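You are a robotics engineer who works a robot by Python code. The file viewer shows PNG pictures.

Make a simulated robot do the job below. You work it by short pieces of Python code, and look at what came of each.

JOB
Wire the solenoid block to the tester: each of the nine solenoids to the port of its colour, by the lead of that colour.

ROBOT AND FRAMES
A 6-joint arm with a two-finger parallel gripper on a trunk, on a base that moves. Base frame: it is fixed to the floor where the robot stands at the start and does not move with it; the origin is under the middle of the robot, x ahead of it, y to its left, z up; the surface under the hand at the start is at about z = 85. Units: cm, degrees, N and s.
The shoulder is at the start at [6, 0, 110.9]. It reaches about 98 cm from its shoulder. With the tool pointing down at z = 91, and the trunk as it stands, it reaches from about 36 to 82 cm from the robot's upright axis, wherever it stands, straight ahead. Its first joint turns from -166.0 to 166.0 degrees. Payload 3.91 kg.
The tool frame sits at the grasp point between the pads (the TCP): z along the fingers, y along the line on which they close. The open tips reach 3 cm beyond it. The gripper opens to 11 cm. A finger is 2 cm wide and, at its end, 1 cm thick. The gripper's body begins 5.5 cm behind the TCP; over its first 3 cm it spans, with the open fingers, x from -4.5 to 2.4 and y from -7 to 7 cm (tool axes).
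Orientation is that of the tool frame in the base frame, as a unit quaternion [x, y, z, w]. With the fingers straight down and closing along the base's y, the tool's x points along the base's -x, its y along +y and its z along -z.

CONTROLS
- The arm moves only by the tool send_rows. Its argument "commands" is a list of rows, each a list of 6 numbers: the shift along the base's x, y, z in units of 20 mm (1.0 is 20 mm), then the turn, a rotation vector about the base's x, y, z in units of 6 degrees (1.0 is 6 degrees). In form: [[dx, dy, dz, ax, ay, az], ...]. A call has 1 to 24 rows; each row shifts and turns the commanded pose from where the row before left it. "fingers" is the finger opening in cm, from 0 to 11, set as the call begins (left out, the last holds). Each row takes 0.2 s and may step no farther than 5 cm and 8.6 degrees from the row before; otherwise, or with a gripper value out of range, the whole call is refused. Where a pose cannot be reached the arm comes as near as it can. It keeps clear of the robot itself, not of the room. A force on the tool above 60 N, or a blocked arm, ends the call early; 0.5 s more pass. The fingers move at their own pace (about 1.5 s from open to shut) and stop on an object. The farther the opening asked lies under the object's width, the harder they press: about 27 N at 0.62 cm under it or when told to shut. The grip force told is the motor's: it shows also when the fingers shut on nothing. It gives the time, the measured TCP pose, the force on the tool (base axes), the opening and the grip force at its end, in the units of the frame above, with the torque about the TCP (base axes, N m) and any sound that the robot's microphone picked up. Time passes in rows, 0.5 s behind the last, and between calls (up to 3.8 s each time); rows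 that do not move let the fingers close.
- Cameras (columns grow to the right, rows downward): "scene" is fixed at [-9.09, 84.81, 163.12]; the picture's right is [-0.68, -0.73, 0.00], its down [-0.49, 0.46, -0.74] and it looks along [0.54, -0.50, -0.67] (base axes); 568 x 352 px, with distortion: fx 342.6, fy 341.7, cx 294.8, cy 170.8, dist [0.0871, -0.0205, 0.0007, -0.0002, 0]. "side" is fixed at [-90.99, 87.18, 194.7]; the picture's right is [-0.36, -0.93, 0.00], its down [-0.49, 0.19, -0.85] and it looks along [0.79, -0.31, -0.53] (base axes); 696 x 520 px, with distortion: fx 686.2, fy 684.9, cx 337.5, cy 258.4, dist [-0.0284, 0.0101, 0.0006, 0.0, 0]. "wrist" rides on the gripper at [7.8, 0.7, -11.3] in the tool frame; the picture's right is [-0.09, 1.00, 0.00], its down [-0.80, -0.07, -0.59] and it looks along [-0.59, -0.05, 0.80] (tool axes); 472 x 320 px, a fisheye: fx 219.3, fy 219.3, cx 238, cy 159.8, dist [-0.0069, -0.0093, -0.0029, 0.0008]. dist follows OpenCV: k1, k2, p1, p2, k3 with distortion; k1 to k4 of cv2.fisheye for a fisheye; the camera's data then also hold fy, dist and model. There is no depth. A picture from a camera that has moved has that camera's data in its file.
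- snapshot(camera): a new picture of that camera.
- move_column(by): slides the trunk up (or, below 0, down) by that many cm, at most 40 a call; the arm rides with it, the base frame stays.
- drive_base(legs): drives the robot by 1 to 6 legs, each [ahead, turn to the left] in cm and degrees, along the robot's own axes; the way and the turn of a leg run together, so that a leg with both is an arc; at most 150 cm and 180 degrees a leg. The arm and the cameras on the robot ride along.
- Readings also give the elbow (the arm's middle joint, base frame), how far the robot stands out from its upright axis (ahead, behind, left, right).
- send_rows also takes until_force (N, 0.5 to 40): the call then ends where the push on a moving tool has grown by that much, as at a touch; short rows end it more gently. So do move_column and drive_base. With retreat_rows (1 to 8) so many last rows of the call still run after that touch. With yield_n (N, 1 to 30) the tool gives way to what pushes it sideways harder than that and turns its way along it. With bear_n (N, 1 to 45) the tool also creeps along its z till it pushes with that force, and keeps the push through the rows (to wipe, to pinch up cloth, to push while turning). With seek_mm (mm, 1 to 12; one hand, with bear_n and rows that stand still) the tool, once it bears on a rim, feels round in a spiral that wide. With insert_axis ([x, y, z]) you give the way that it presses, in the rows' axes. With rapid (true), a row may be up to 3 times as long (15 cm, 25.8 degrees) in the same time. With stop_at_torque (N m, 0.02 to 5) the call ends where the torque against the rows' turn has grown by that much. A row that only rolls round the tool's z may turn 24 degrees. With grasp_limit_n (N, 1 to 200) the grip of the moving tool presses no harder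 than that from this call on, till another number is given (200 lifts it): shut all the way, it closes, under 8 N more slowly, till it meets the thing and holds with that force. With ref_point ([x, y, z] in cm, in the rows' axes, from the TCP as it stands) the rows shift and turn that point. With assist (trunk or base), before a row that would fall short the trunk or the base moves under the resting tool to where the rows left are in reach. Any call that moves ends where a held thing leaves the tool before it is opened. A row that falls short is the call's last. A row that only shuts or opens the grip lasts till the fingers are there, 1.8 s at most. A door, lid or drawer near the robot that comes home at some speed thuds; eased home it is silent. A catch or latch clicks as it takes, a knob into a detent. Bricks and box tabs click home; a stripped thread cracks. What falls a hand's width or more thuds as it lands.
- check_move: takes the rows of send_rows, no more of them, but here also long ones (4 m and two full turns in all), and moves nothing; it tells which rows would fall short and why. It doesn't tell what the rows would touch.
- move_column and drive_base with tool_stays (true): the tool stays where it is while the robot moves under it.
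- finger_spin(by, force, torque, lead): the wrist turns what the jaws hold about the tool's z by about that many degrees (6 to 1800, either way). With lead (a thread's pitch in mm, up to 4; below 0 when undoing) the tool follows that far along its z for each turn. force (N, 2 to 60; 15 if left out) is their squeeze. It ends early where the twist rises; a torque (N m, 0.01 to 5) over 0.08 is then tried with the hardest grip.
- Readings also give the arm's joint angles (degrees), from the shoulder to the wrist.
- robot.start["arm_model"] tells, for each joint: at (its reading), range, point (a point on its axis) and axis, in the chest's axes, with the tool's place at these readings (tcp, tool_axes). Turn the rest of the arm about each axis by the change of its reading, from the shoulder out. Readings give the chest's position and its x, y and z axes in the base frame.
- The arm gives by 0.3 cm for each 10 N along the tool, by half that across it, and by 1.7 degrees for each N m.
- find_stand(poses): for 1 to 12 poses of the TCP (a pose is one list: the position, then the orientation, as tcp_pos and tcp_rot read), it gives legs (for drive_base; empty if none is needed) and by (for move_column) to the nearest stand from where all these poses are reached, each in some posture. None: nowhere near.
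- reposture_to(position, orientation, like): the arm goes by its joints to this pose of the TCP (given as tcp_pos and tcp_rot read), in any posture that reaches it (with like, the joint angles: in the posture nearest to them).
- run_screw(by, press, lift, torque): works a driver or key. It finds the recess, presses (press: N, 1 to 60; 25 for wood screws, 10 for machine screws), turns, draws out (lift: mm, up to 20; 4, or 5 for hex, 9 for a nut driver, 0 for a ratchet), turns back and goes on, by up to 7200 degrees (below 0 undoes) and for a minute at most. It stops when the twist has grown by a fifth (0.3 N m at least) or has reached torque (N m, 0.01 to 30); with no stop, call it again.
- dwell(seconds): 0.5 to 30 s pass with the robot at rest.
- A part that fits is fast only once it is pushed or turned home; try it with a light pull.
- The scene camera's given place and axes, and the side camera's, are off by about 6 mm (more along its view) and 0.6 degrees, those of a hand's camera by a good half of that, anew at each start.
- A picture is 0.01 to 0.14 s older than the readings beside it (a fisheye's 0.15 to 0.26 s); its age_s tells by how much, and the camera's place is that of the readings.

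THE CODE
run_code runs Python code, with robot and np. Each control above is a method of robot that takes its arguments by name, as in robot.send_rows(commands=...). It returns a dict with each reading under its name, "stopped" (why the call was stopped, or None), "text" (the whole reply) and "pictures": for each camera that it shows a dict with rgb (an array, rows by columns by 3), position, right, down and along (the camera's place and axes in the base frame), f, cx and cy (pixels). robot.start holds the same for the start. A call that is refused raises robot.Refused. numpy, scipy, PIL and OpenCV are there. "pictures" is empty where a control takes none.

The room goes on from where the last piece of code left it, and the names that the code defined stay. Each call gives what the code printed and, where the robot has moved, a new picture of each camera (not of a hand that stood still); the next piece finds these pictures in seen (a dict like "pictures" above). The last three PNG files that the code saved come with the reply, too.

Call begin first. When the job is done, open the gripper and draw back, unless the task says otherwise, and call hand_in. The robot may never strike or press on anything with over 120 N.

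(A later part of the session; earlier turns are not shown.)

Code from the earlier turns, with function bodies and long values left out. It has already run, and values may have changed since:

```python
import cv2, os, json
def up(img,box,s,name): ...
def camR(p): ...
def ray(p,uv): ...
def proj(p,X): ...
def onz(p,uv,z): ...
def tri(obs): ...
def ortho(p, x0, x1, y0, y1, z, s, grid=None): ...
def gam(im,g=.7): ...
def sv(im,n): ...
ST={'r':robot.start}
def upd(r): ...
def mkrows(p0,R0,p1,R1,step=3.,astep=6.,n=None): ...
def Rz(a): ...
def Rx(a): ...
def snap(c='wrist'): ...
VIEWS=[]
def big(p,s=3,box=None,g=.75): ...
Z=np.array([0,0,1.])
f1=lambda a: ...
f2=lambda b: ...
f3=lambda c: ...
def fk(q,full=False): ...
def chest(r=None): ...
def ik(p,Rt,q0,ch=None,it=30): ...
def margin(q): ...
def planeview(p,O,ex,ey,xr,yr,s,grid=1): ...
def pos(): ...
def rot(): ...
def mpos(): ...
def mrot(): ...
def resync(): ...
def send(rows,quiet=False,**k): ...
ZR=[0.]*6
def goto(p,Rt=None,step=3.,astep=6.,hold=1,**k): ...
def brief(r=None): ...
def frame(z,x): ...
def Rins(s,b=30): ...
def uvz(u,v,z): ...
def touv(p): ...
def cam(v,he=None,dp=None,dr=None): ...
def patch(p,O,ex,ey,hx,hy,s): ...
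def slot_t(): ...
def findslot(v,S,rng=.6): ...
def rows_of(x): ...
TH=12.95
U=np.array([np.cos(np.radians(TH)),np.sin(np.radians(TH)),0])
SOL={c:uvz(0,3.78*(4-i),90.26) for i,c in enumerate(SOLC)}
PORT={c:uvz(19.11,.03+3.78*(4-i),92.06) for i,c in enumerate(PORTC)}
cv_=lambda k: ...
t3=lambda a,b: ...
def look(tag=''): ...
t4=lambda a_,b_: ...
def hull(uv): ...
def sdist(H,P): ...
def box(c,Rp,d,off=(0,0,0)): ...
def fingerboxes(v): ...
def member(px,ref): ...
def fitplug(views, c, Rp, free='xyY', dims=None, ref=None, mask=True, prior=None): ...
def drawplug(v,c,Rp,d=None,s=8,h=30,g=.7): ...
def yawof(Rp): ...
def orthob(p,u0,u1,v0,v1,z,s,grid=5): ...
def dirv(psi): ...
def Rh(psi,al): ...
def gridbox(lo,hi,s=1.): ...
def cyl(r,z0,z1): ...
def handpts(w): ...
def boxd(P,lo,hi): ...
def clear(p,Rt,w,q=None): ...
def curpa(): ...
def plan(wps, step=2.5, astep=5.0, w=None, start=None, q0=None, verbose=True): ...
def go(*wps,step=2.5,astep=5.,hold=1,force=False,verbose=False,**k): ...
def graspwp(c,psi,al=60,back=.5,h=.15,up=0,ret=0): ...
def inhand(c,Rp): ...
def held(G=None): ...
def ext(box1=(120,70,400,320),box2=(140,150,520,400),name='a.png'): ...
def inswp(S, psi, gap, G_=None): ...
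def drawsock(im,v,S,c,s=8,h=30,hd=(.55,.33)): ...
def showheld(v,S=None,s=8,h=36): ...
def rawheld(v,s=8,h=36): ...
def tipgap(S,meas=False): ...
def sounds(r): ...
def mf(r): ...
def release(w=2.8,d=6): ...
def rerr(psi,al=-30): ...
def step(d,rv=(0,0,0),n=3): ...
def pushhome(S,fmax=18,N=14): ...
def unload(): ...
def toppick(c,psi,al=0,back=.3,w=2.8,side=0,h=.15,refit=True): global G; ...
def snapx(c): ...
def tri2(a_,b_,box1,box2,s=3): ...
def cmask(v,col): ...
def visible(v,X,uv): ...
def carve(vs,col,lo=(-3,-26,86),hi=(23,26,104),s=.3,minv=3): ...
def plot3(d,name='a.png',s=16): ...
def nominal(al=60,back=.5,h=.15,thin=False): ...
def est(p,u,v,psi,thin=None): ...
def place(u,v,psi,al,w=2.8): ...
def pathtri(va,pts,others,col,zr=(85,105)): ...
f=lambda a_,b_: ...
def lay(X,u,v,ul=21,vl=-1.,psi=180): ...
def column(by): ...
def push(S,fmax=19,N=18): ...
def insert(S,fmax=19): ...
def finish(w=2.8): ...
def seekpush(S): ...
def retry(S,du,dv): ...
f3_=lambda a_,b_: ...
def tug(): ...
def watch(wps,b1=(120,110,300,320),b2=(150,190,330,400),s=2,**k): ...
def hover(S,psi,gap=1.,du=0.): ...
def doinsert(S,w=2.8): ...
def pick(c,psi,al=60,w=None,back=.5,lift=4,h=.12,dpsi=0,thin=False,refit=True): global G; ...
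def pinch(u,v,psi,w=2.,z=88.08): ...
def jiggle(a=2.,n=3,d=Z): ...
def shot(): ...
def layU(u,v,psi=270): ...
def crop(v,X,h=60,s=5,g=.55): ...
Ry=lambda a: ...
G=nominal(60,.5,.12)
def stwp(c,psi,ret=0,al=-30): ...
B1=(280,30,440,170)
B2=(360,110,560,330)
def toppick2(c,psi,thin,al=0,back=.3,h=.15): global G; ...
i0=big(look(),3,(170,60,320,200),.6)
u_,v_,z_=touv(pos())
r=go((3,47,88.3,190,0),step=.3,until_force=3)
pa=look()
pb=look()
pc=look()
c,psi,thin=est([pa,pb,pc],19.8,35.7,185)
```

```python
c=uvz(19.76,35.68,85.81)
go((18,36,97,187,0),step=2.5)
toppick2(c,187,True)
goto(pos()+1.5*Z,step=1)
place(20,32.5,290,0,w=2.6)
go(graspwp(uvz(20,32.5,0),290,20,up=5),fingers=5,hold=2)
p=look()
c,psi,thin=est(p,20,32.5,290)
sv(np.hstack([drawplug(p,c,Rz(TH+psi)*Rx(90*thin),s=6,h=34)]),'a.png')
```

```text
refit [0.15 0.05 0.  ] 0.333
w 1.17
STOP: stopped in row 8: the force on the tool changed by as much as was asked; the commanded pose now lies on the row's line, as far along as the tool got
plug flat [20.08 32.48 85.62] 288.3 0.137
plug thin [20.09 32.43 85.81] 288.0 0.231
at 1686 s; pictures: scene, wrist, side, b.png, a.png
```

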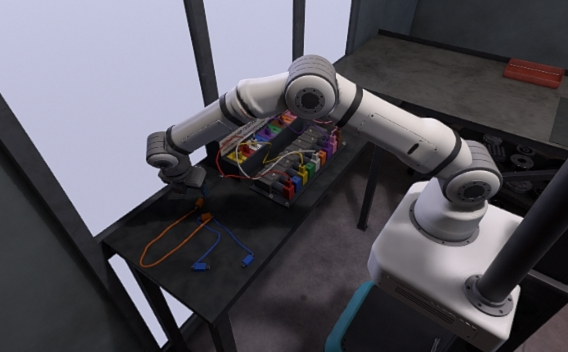

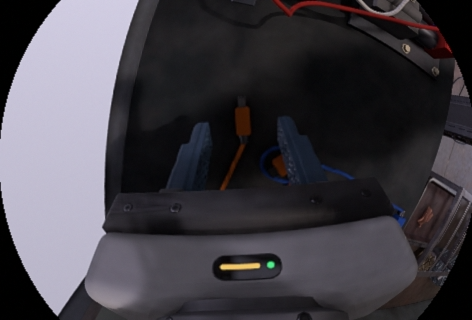

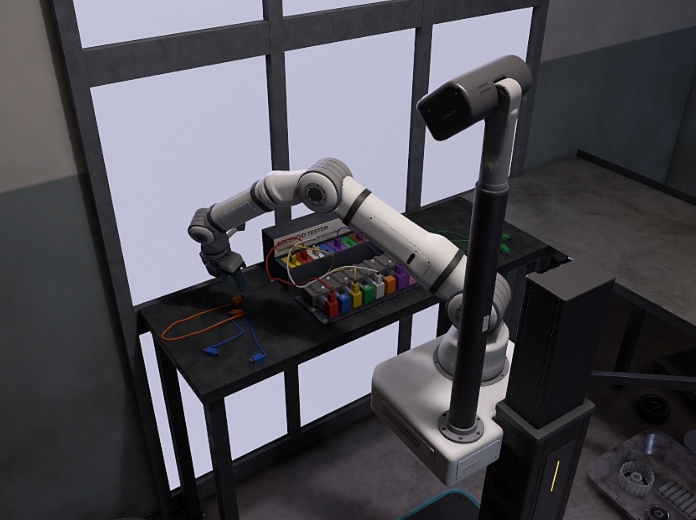

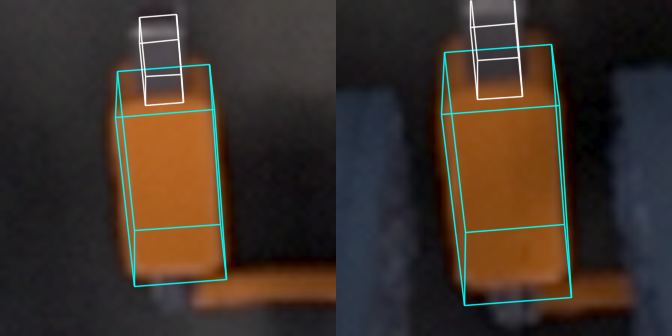

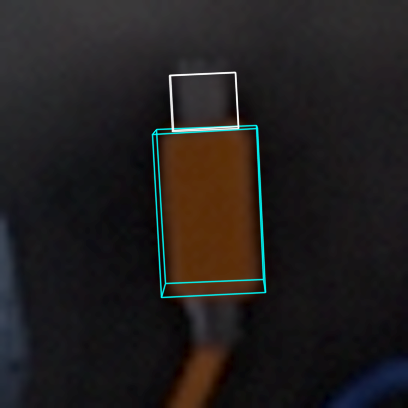

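```python
c=uvz(20.09,32.43,85.81)
pick(c,288,60,thin=True)
```

```text
refit [0.09 0.06 0.  ] 0.23
held w 1.21 27.0
at 1693 s; pictures: scene, wrist, side, c.png
```

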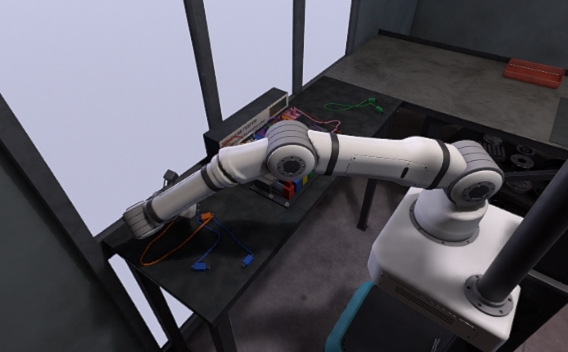

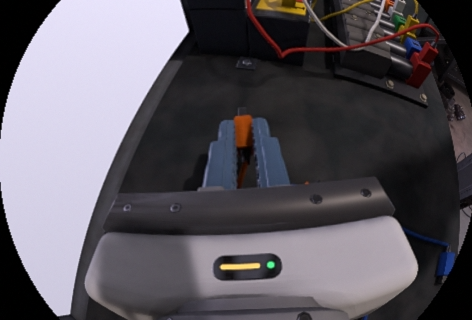

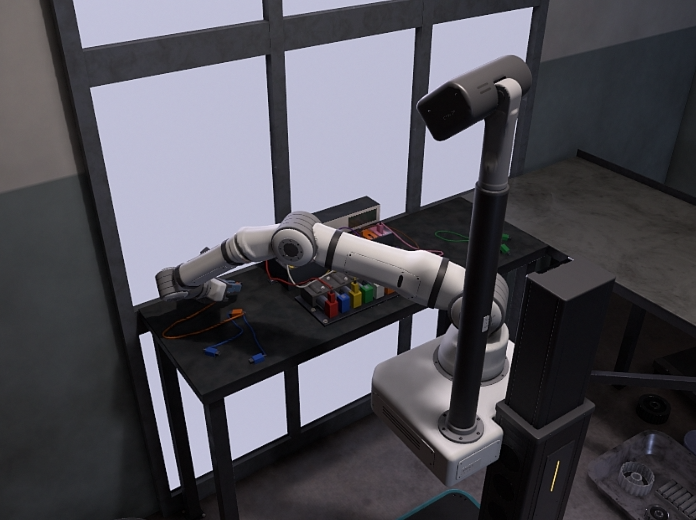

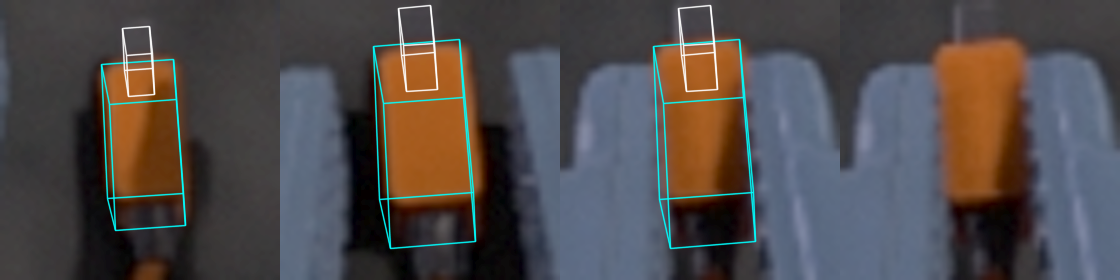

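```python
r=watch([(18,35,102,275,30),(17,37,114,245,10),(16,38,125,215,-10),(15,38,136,190,-25)],b1=(80,60,280,300))
```

```text
(18, 35, 102, 275, 30) [-0.1, 0.2, -0.2] False 1.21
(17, 37, 114, 245, 10) [0.5, -0.8, -0.9] False 1.21
(16, 38, 125, 215, -10) [0.5, 0.3, -0.3] False 1.21
(15, 38, 136, 190, -25) [0.2, 0.3, 0.0] False 1.21
at 1714 s; pictures: scene, wrist, side, a.png
```

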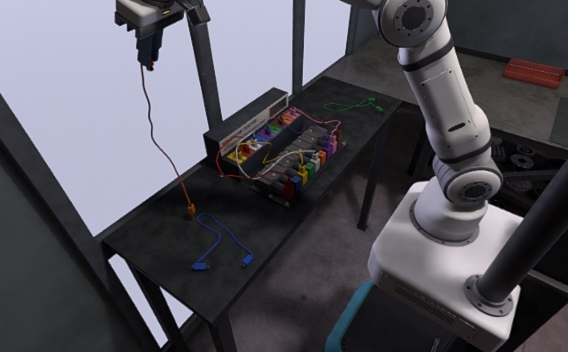

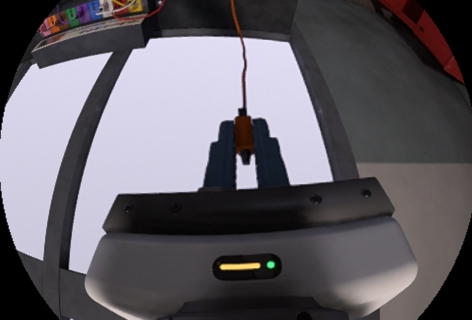

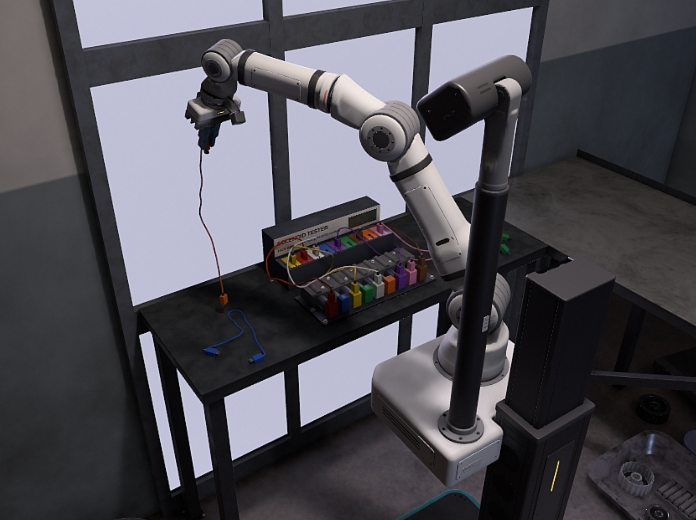

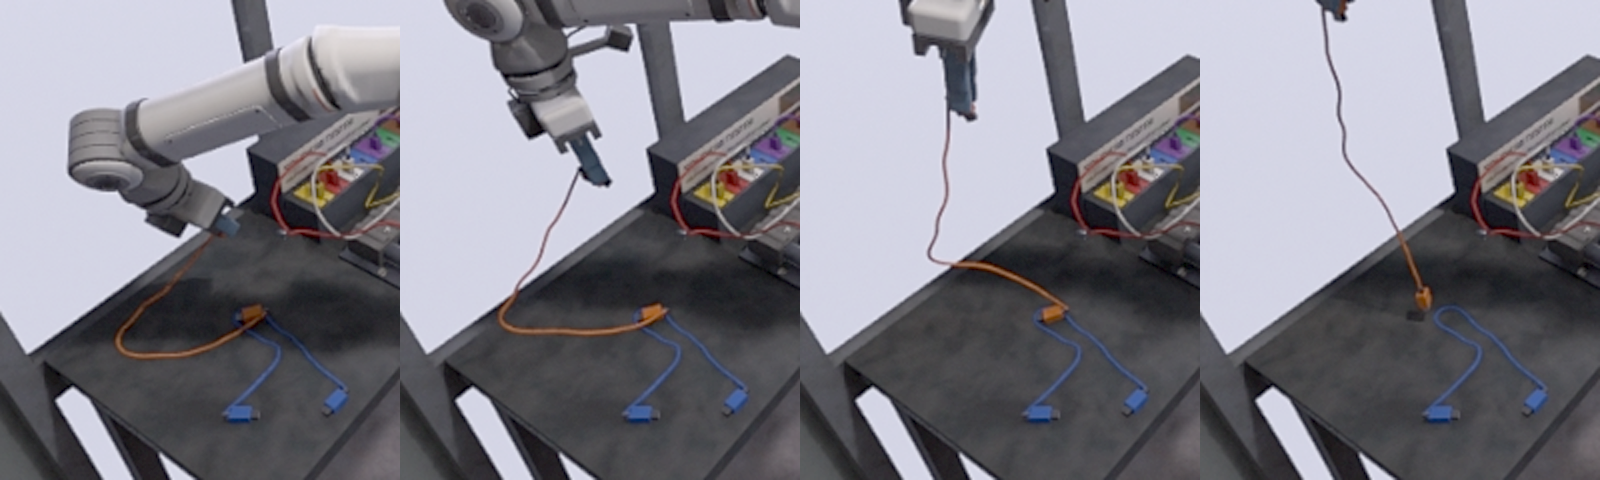

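```python
go((12,38,145,180,-30),(-2,35,150,180,-30),(-7,20,150,180,-30),(-7,-10,150,180,-30),(-5,-30,150,180,-30),(-5,-31,141,180,-30),step=1.5,verbose=True)
upd(robot.dwell(seconds=3))
ext(B1,B2)
```

```text
plan ok n 70 margin 20 err 0.00 jump 4 minJ6 77 q [ 53.   8.   0.  75.  24.  80. -55.] {}
at 1734 s; pictures: scene, wrist, side, a.png
```

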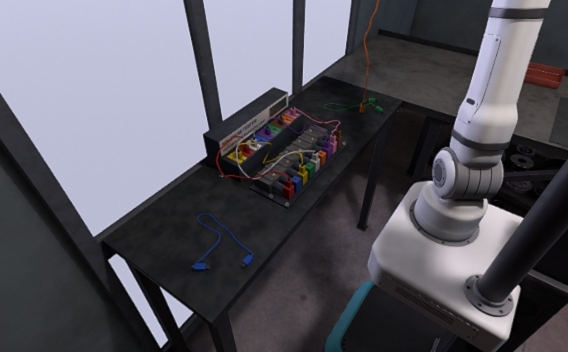

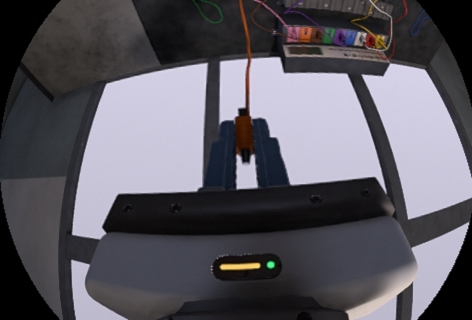

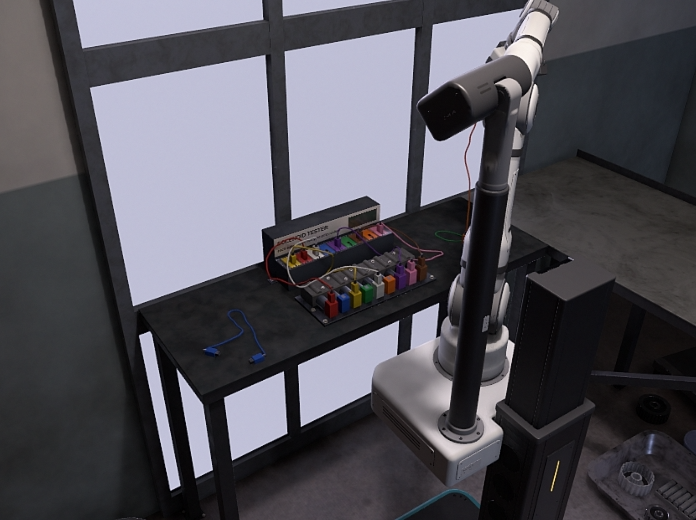

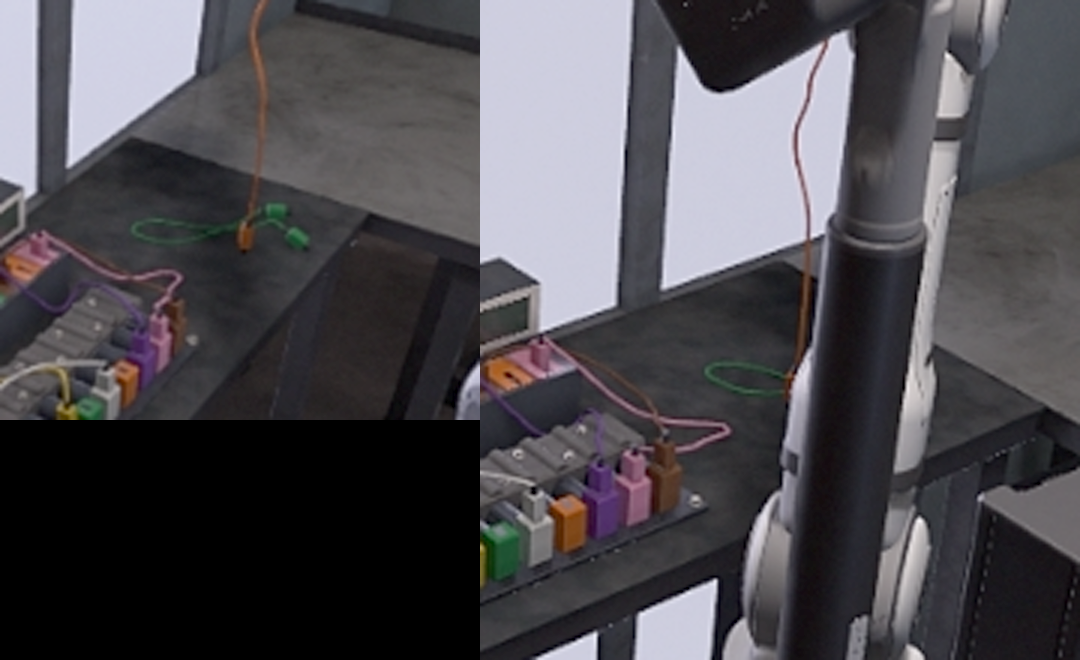

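```python
X=tri2((245,237),(793,387),B1,B2)
lay(X,-3.5,-31.5)
print(touv(pos()))
column(-18)
S=PORT['orange']
r=go((15,-24,114,180,-30),(16,-14,109,180,-30),(16,-11.3,106,180,-30),step=1.,astep=4,until_force=3,verbose=True);print(r['stopped'])
ph=look();sv(np.hstack([showheld(ph,S,s=4,h=80),big(snap('scene'),4,(240,40,400,200),.7)]),'a.png')
```

```text
[ -1.32 -29.58  94.64] [array([ 0. , -0.2]), array([-0.1,  0.3])]
offset [  3.68   1.42 -46.37] touch at -7.175911601345888 -32.921660121829326 133.56611707397514
[ 13.84 -33.92 118.07]
col [0.66, 16.95, 93.0] None [ 0.16 -0.16  0.19]
plan ok n 29 margin 37 err 0.01 jump 3 minJ6 46 q [ 19.  14.   0.  92.  14.  46. -27.] {}
None
at 1763 s; pictures: scene, wrist, side, a.png
```

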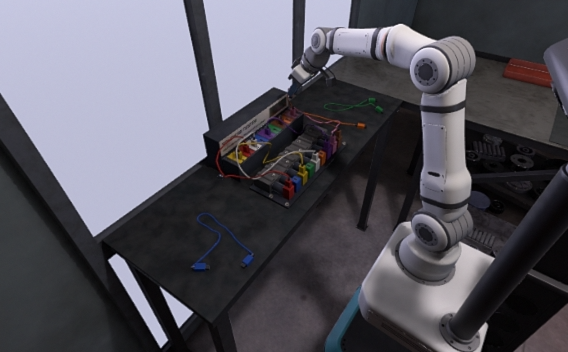

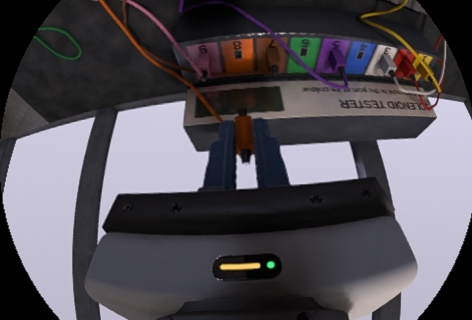

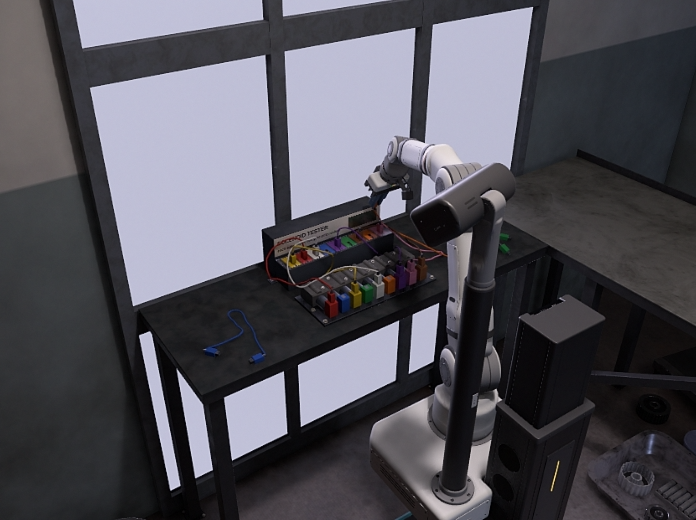

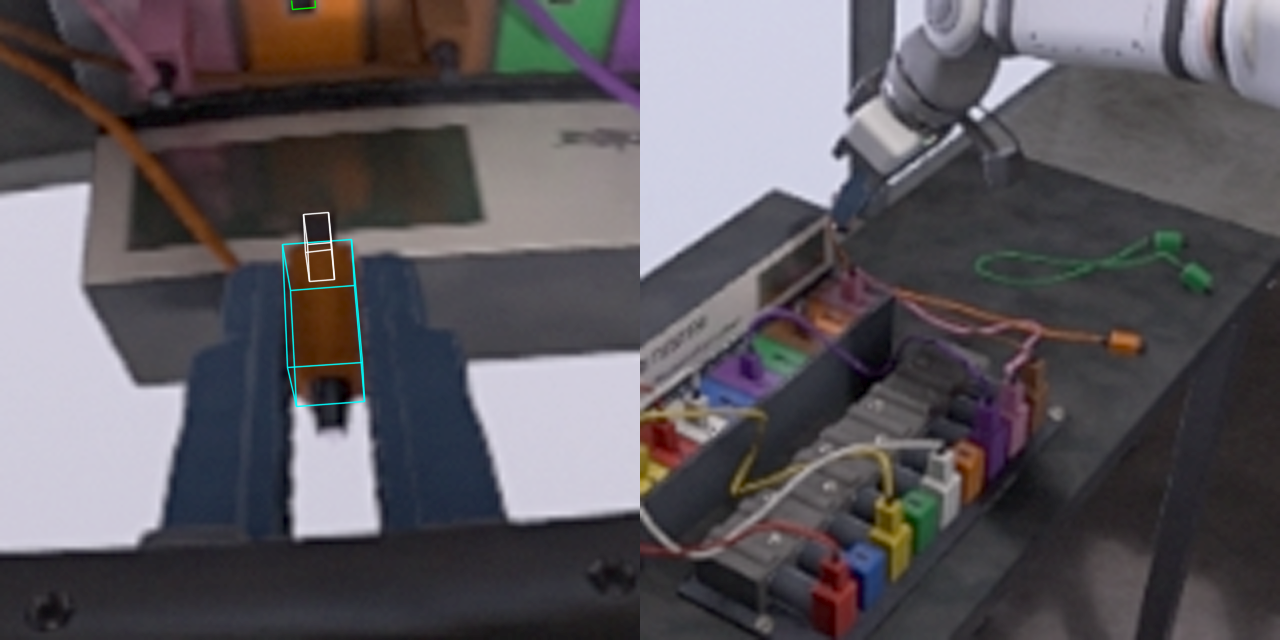

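```python
ph=hover(S,180,du=-.8);print(ST['r']['wrist_force'])
```

```text
plan ok n 1 margin 55 err 0.00 jump 1 minJ6 45 q [ 19.  16.   0.  92.  14.  45. -27.] {}
[-0.9, -0.2, -0.5]
at 1767 s; pictures: scene, wrist, side, b.png
```

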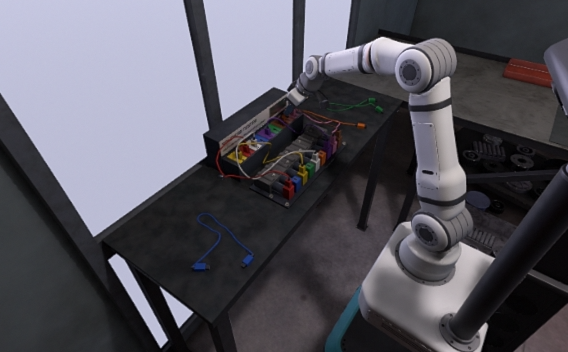

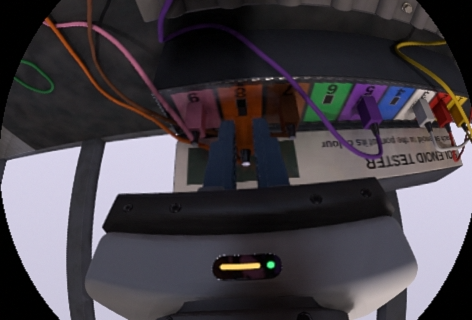

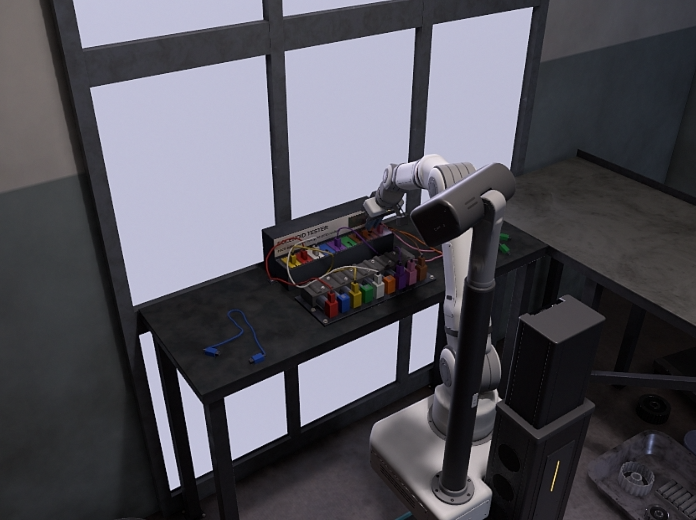

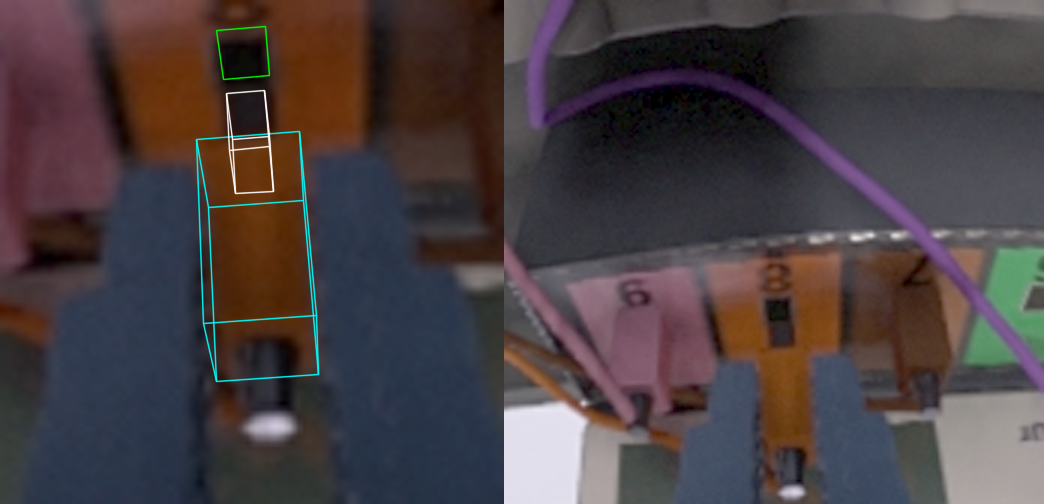

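```python
goto(pos()+.08*U)
i1=doinsert(S,w=2.4)
sv(i1,'a.png')
```

```text
touch [ 0.14  0.   -0.37] [0.0, -0.4, -0.2] []
-0.37:1,-2,2 -0.29:-0,-0,4 -0.27:0,-0,5 -0.45:1,-2,5 -0.58:-0,-0,7 -0.62:-0,0,9 -0.65:0,-0,11 -0.71:-1,-1,12 -0.98:-0,-0,10 [ 0.01  0.08 -0.98] ['heard: snap']
tug [-1.9] rise 0.01 []
at 1788 s; pictures: scene, wrist, side, a.png
```

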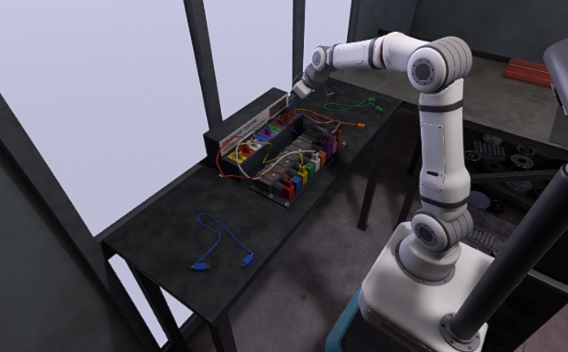

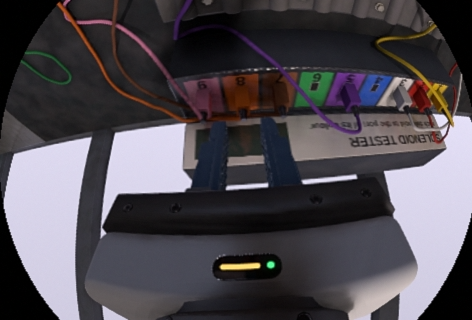

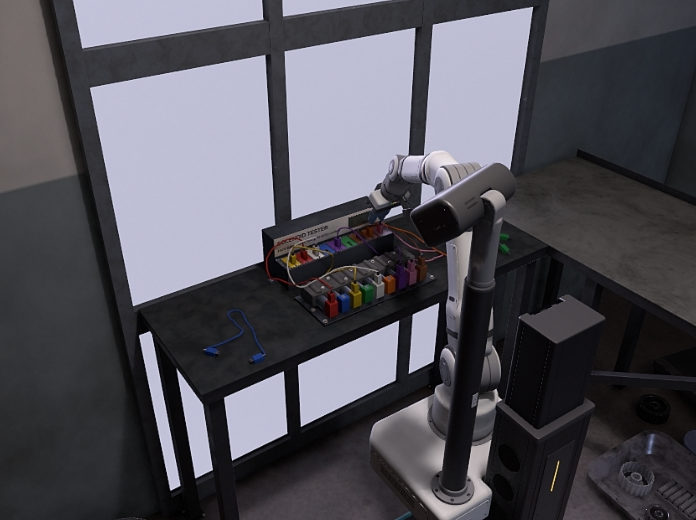

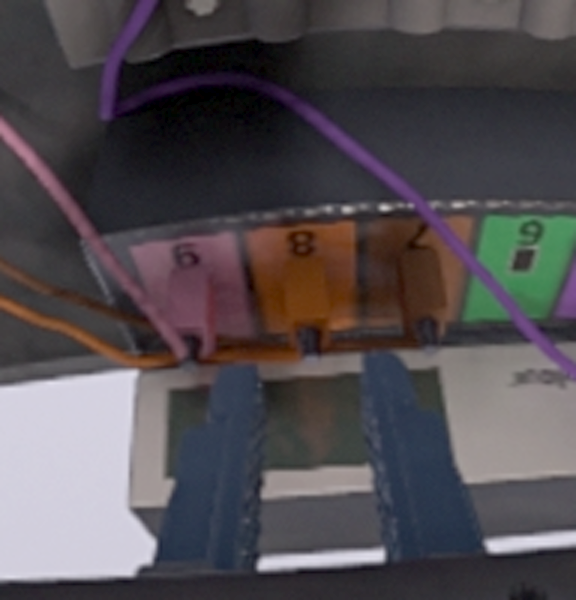

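```python
go((14,-12,110,180,-25),(8,-24,110,180,0),step=1.5,verbose=True)
column(18);print(ST['r']['chest position'])
go((3,-31,99,180,0),fingers=9,step=2,verbose=True,hold=2)
p=look()
sv(orthob(p,-10,22,-48,-12,85.8,20),'a.png')
```

```text
plan ok n 16 margin 26 err 0.00 jump 4 minJ6 41 q [ 30.  26.   0.  66.   0.  89. -31.] {}
col [0.56, 16.93, 111.05] None [ 0.14  0.18 -0.11]
[0.56, 16.93, 111.04]
plan ok n 8 margin 54 err 0.00 jump 2 minJ6 50 q [ 38.  37.   0.  93.  -0.  50. -40.] {}
at 1797 s; pictures: scene, wrist, side, a.png
```

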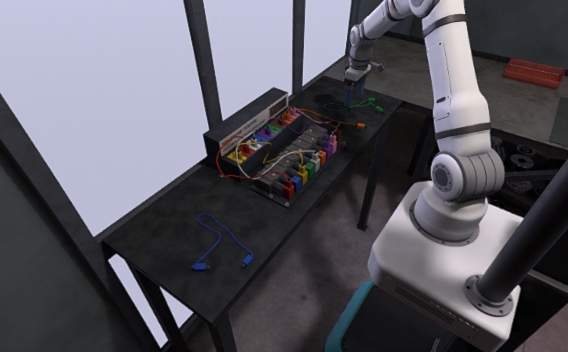

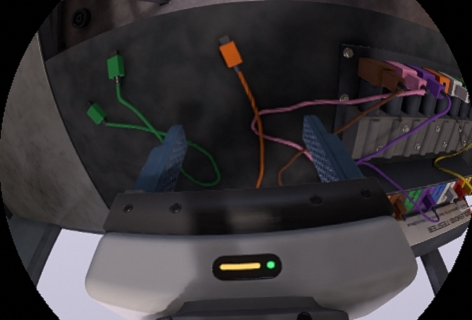

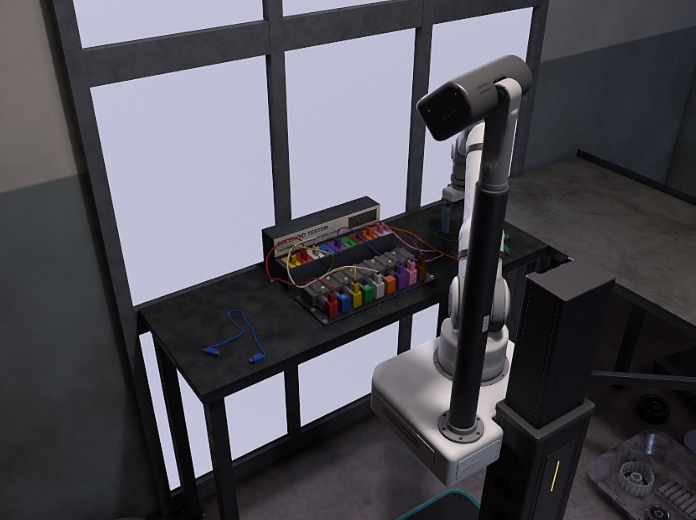

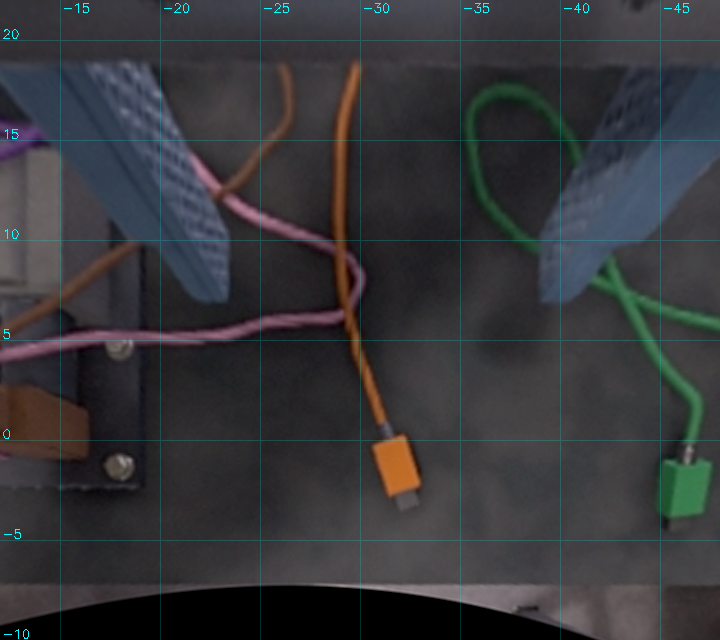

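```python
c,psi,thin=est(p,-1.3,-31.8,196)
toppick2(c,psi,False)
goto(pos()+2*Z,step=1)
place(-3,-29.5,88,0,w=2.8)
go(graspwp(uvz(-3,-29.5,0),90,20,up=5),fingers=5,hold=2)
p=look()
c,psi,thin=est(p,-3,-29.5,90)
sv(np.hstack([drawplug(p,c,Rz(TH+psi)*Rx(90*thin),s=6,h=34)]),'a.png')
```

```text
plug flat [ -1.27 -31.84  85.62] 199.0 0.193
plug thin [ -1.31 -31.83  85.81] 200.7 0.338
refit [-0.25 -0.09  0.  ] 0.261
w 1.5
STOP: stopped in row 8: the force on the tool changed by as much as was asked; the commanded pose now lies on the row's line, as far along as the tool got
plug flat [ -3.02 -30.23  85.62] 88.6 0.527
plug thin [ -3.01 -30.17  85.81] 88.8 0.569
at 1815 s; pictures: scene, wrist, side, b.png, a.png
```

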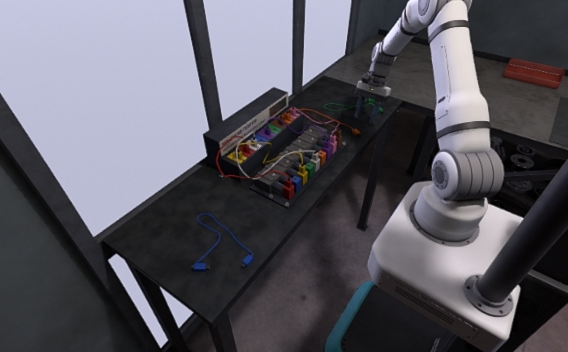

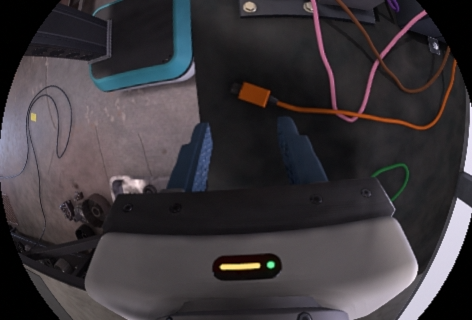

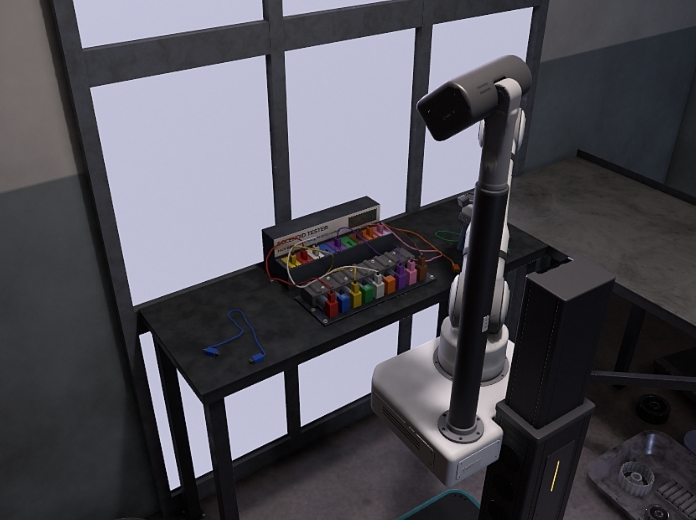

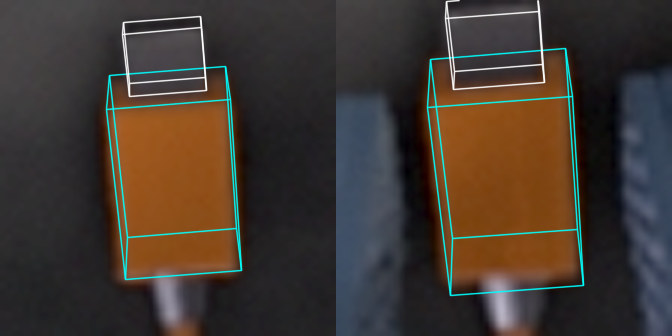

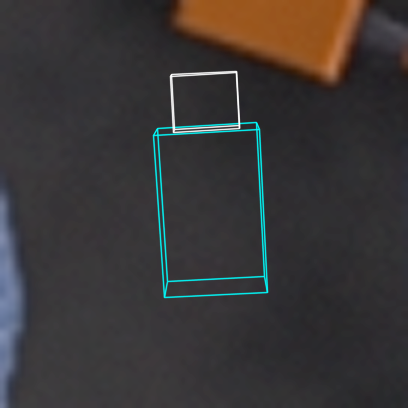

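```python
sv(orthob(p,-10,22,-40,-12,85.8,20),'a.png')
c,psi,thin=est(p,-2.3,-26.5,158)
sv(np.hstack([drawplug(p,c,Rz(TH+psi)*Rx(90*thin),s=6,h=34)]),'b.png')
for al in(40,45,50,55,60):
  for ps_ in (psi,psi-15,psi-30):
    print(al,round(ps_),end=' ');plan([graspwp(c,ps_,al,up=6),graspwp(c,ps_,al,up=0)])
```

```text
plug flat [ -1.86 -26.96  85.62] 156.8 0.235
plug thin [ -1.86 -26.95  85.81] 157.7 0.383
40 157 plan ok n 17 margin 25 err 0.00 jump 4 minJ6 61 q [35. 61.  0. 73. -8. 85. -9.] {'fing-bench': 0.2}
40 142 plan ok n 15 margin 24 err 0.00 jump 3 minJ6 62 q [38. 62.  0. 71. -1. 87. -1.] {'fing-bench': 0.2}
40 127 plan ok n 12 margin 25 err 0.00 jump 4 minJ6 62 q [41. 62.  0. 72.  7. 86.  8.] {'fing-bench': 0.2}
45 157 plan ok n 18 margin 19 err 0.00 jump 4 minJ6 62 q [34. 65.  0. 68. -9. 92. -9.] {'fing-bench': 0.2}
45 142 plan ok n 15 margin 17 err 0.00 jump 4 minJ6 62 q [38. 65.  0. 66. -1. 93. -1.] {'fing-bench': 0.2}
45 127 plan ok n 12 margin 19 err 0.00 jump 4 minJ6 63 q [42. 65.  0. 67.  7. 92.  8.] {'fing-bench': 0.2}
50 157 plan ok n 18 margin 13 err 0.00 jump 4 minJ6 62 q [34. 68.  0. 63. -9. 98. -9.] {'fing-bench': 0.2}
50 142 plan ok n 15 margin 11 err 0.00 jump 4 minJ6 62 q [ 38.  69.   0.  61.  -1. 100.  -1.] {'fing-bench': 0.2}
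50 127 plan ok n 13 margin 12 err 0.00 jump 4 minJ6 63 q [42. 68.  0. 63.  8. 99.  8.] {'fing-bench': 0.2}
55 157 plan ok n 19 margin 7 err 0.00 jump 4 minJ6 62 q [ 34.  71.   0.  58. -10. 104. -10.] {'fing-bench': 0.2}
55 142 plan ok n 16 margin 5 err 0.00 jump 4 minJ6 63 q [ 38.  72.   0.  56.  -1. 106.  -1.] {'fing-bench': 0.2}
55 127 plan ok n 14 margin 6 err 0.00 jump 5 minJ6 63 q [ 42.  72.   0.  58.   8. 105.   8.] {'fing-bench': 0.2}
60 157 plan ok n 19 margin 1 err 0.00 jump 4 minJ6 62 q [ 34.  75.   0.  53. -11. 111. -10.] {'bump-bench': 1.5, 'fing-bench': 0.2}
60 142 PLAN BAD n 17 margin -1 err 0.00 jump 4 minJ6 63 q [ 38.  76.   0.  51.  -1. 113.  -1.] {'bump-bench': 1.5, 'fing-bench': 0.2}
60 127 PLAN BAD n 14 margin 1 err 0.00 jump 5 minJ6 63 q [ 42.  75.   0.  52.   9. 112.   8.] {'bump-bench': 1.5, 'fing-bench': 0.2}
at 1815 s; pictures: a.png, b.png
```

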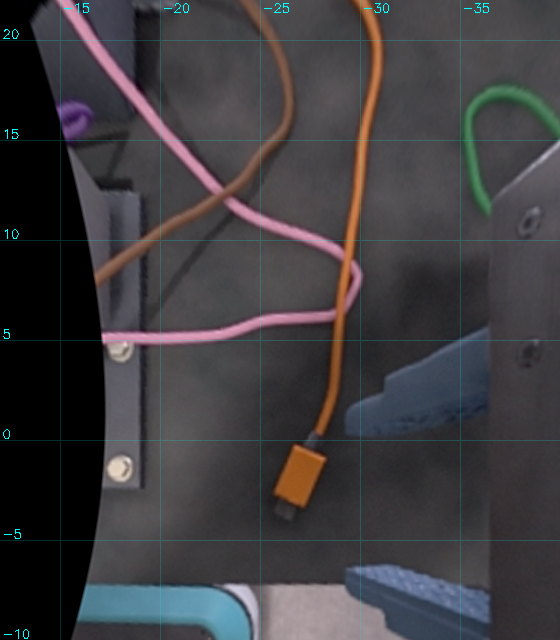

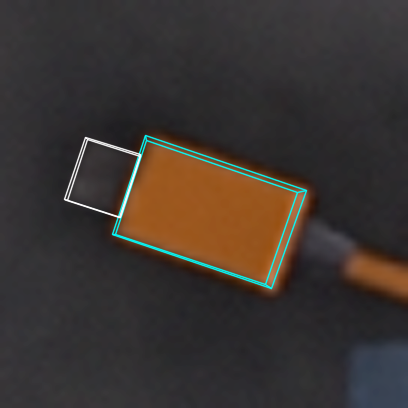

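```python
go((-1,-28,98,150,20),step=2)
pick(c,157,55)
```

```text
refit [ 0.15 -0.08  0.  ] 0.141
held w 1.5 27.0
at 1825 s; pictures: scene, wrist, side, c.png
```

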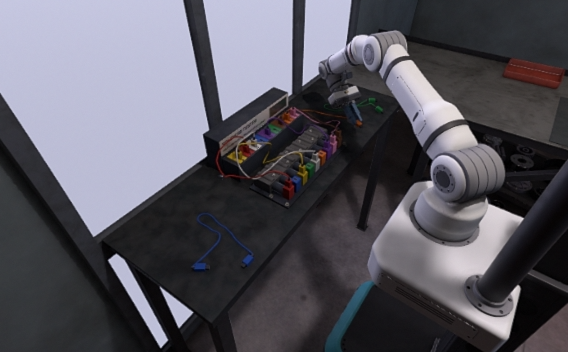

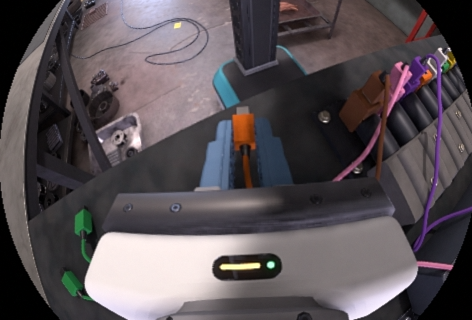

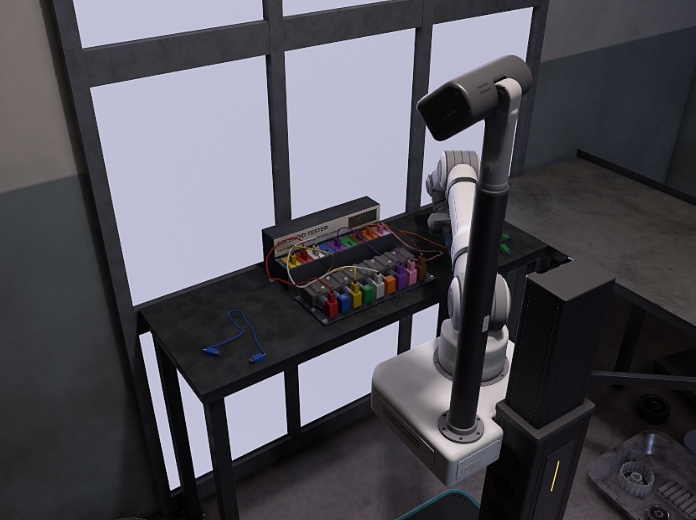

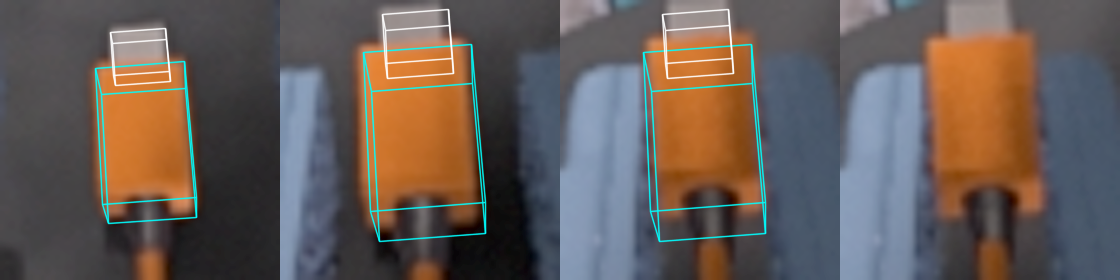

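```python
G=(G[0]+.15*G[1].apply([1,0,0]),G[1])
S=SOL['orange']
r=go((-1,-27,99,140,30),(2,-22,107,110,-5),(2,-12,108,90,-30),(1,-4,106,90,-35),step=1.2,astep=4,until_force=3,verbose=True);print(r['stopped'])
ph=look();sv(np.hstack([big(ph,2,(100,0,420,320),.6),big(snap('scene'),4,(240,60,400,220),.7)]),'a.png')
```

```text
plan ok n 36 margin 11 err 0.00 jump 8 minJ6 42 q [ -4.  17.   0. 122. -46.  53. 125.] {}
None
at 1841 s; pictures: scene, wrist, side, a.png
```

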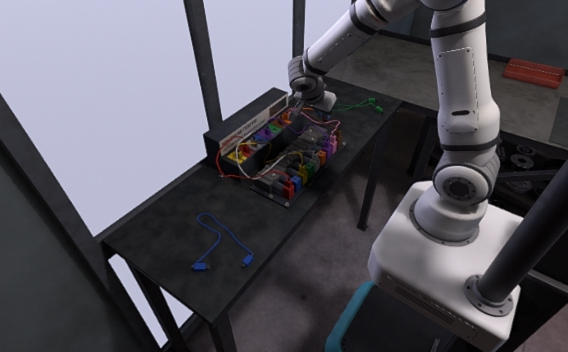

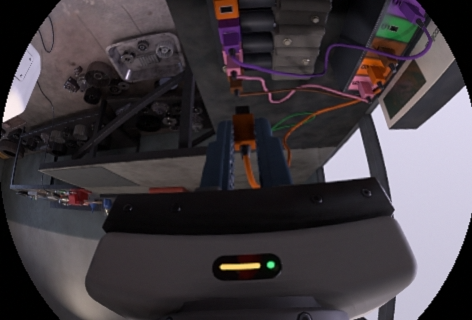

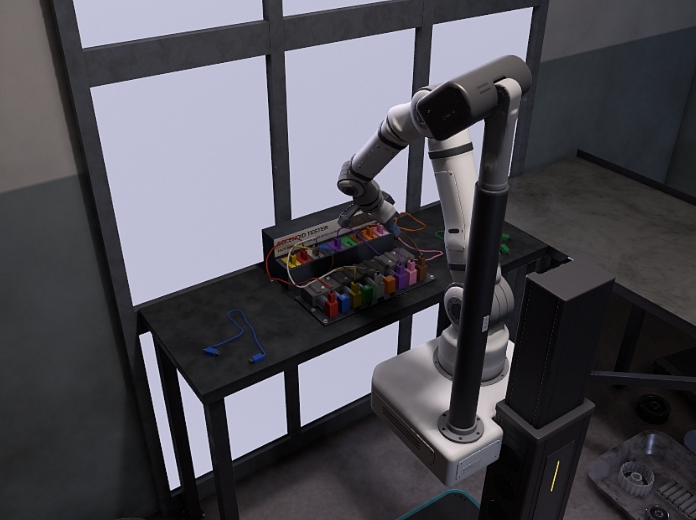

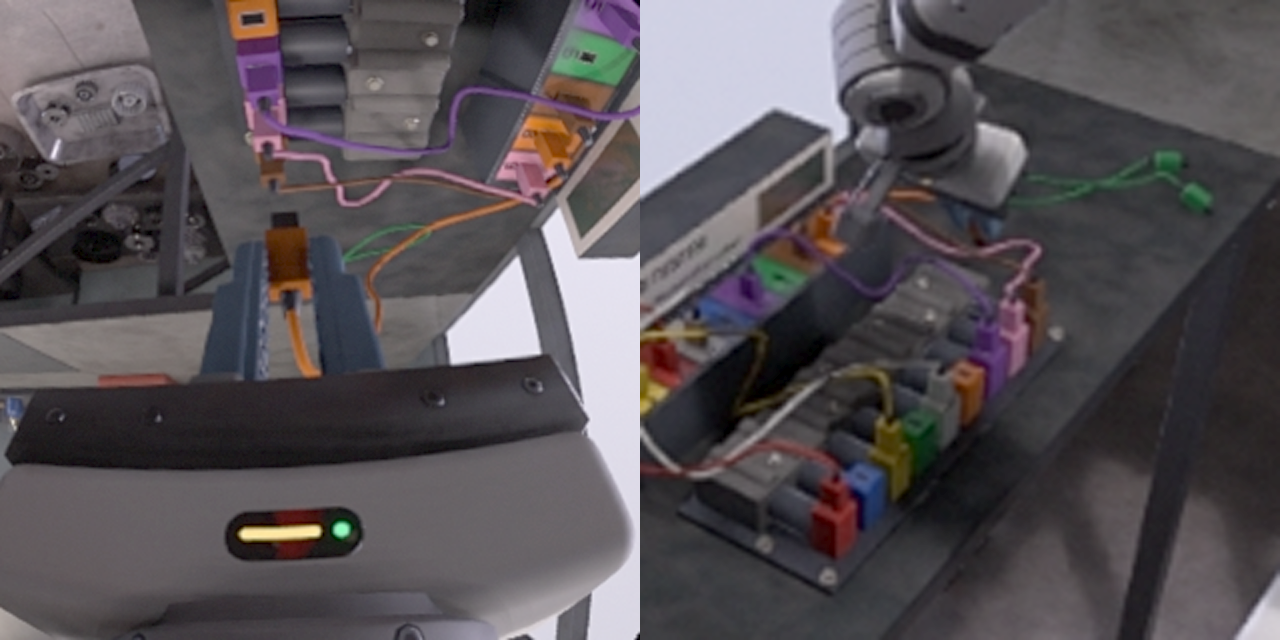

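```python
ph=hover(S,90,du=0);print(ST['r']['wrist_force'])
```

```text
plan ok n 3 margin 23 err 0.00 jump 3 minJ6 51 q [ -7.  19.   0. 124. -47.  51. 131.] {}
[-0.2, -0.1, -0.3]
at 1845 s; pictures: scene, wrist, side, b.png
```

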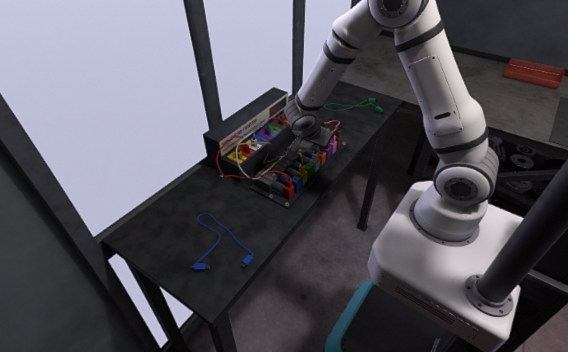

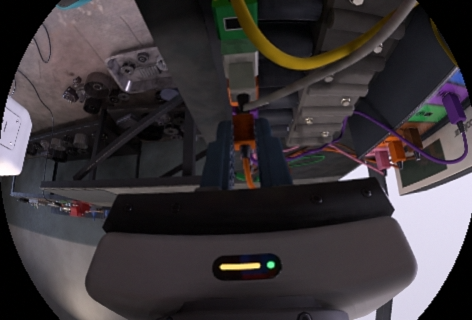

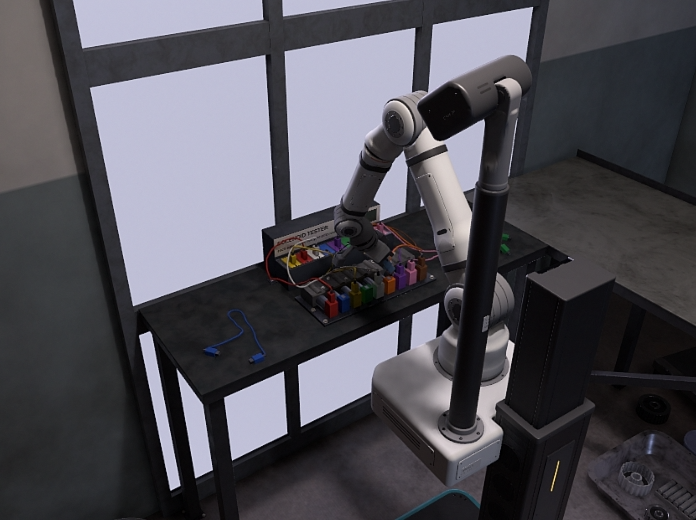

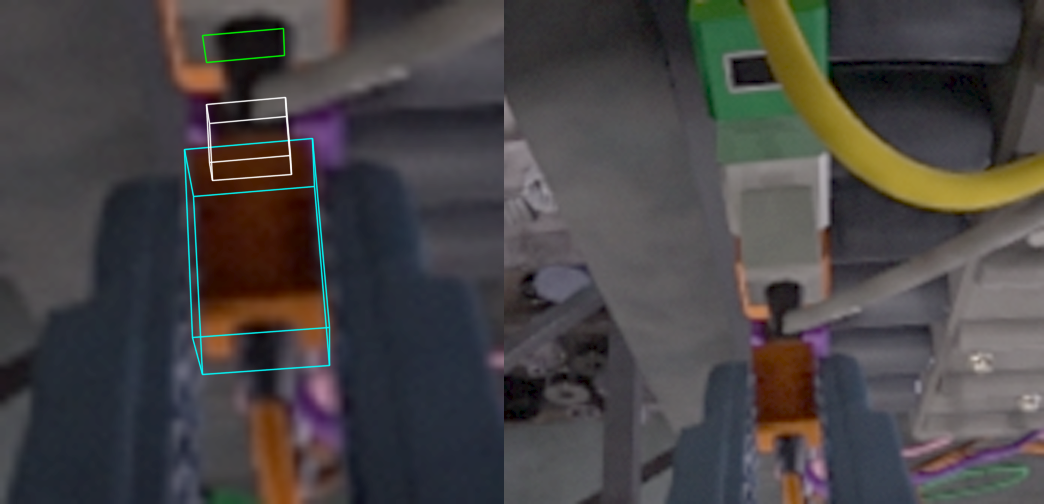

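```python
goto(pos()+8*Z,step=1);pq=look()
# earlier flat-grip views for comparison
cand=[(i,touv(v['tcp']).round(1),v['w']) for i,v in enumerate(VIEWS) if 1.45<v['w']<1.55][-14:]
for x in cand:print(x)
def zoom(v,s=10):
    im=gam(cv2.resize(v['rgb'][105:170,222:268],None,fx=s,fy=s,interpolation=cv2.INTER_CUBIC),.6).copy()
    for y in range(110,170,10):
        yy=int((y-105+.5)*s);cv2.line(im,(0,yy),(25,yy),(0,255,255),1);cv2.putText(im,str(y),(0,yy-2),0,.4,(0,255,255),1)
    return im
sv(np.hstack([zoom(VIEWS[cand[0][0]]),zoom(pq)]),'a.png')
```

```text
(120, array([ 0. , -1.8, 95.8]), 1.5)
(130, array([ -2.8, -33.2,  91.5]), 1.48)
(131, array([ 19.1, -13.3,  97.6]), 1.48)
(140, array([ -2.8, -32. ,  91.6]), 1.5)
(141, array([ 0. , -9.5, 95.8]), 1.5)
(151, array([15.8, 44.1, 92.5]), 1.48)
(152, array([ 18.,  -8., 107.]), 1.48)
(153, array([19.1, -5.7, 97.6]), 1.48)
(169, array([17.7, 45.6, 88.3]), 1.48)
(170, array([ 3., 47., 92.]), 1.48)
(189, array([  0.4, -27.9,  91.7]), 1.5)
(190, array([  1.,  -4., 106.]), 1.5)
(191, array([-0. , -1.8, 95.9]), 1.5)
(192, array([ -0. ,  -1.8, 103.9]), 1.5)
at 1847 s; pictures: scene, wrist, side, a.png
```

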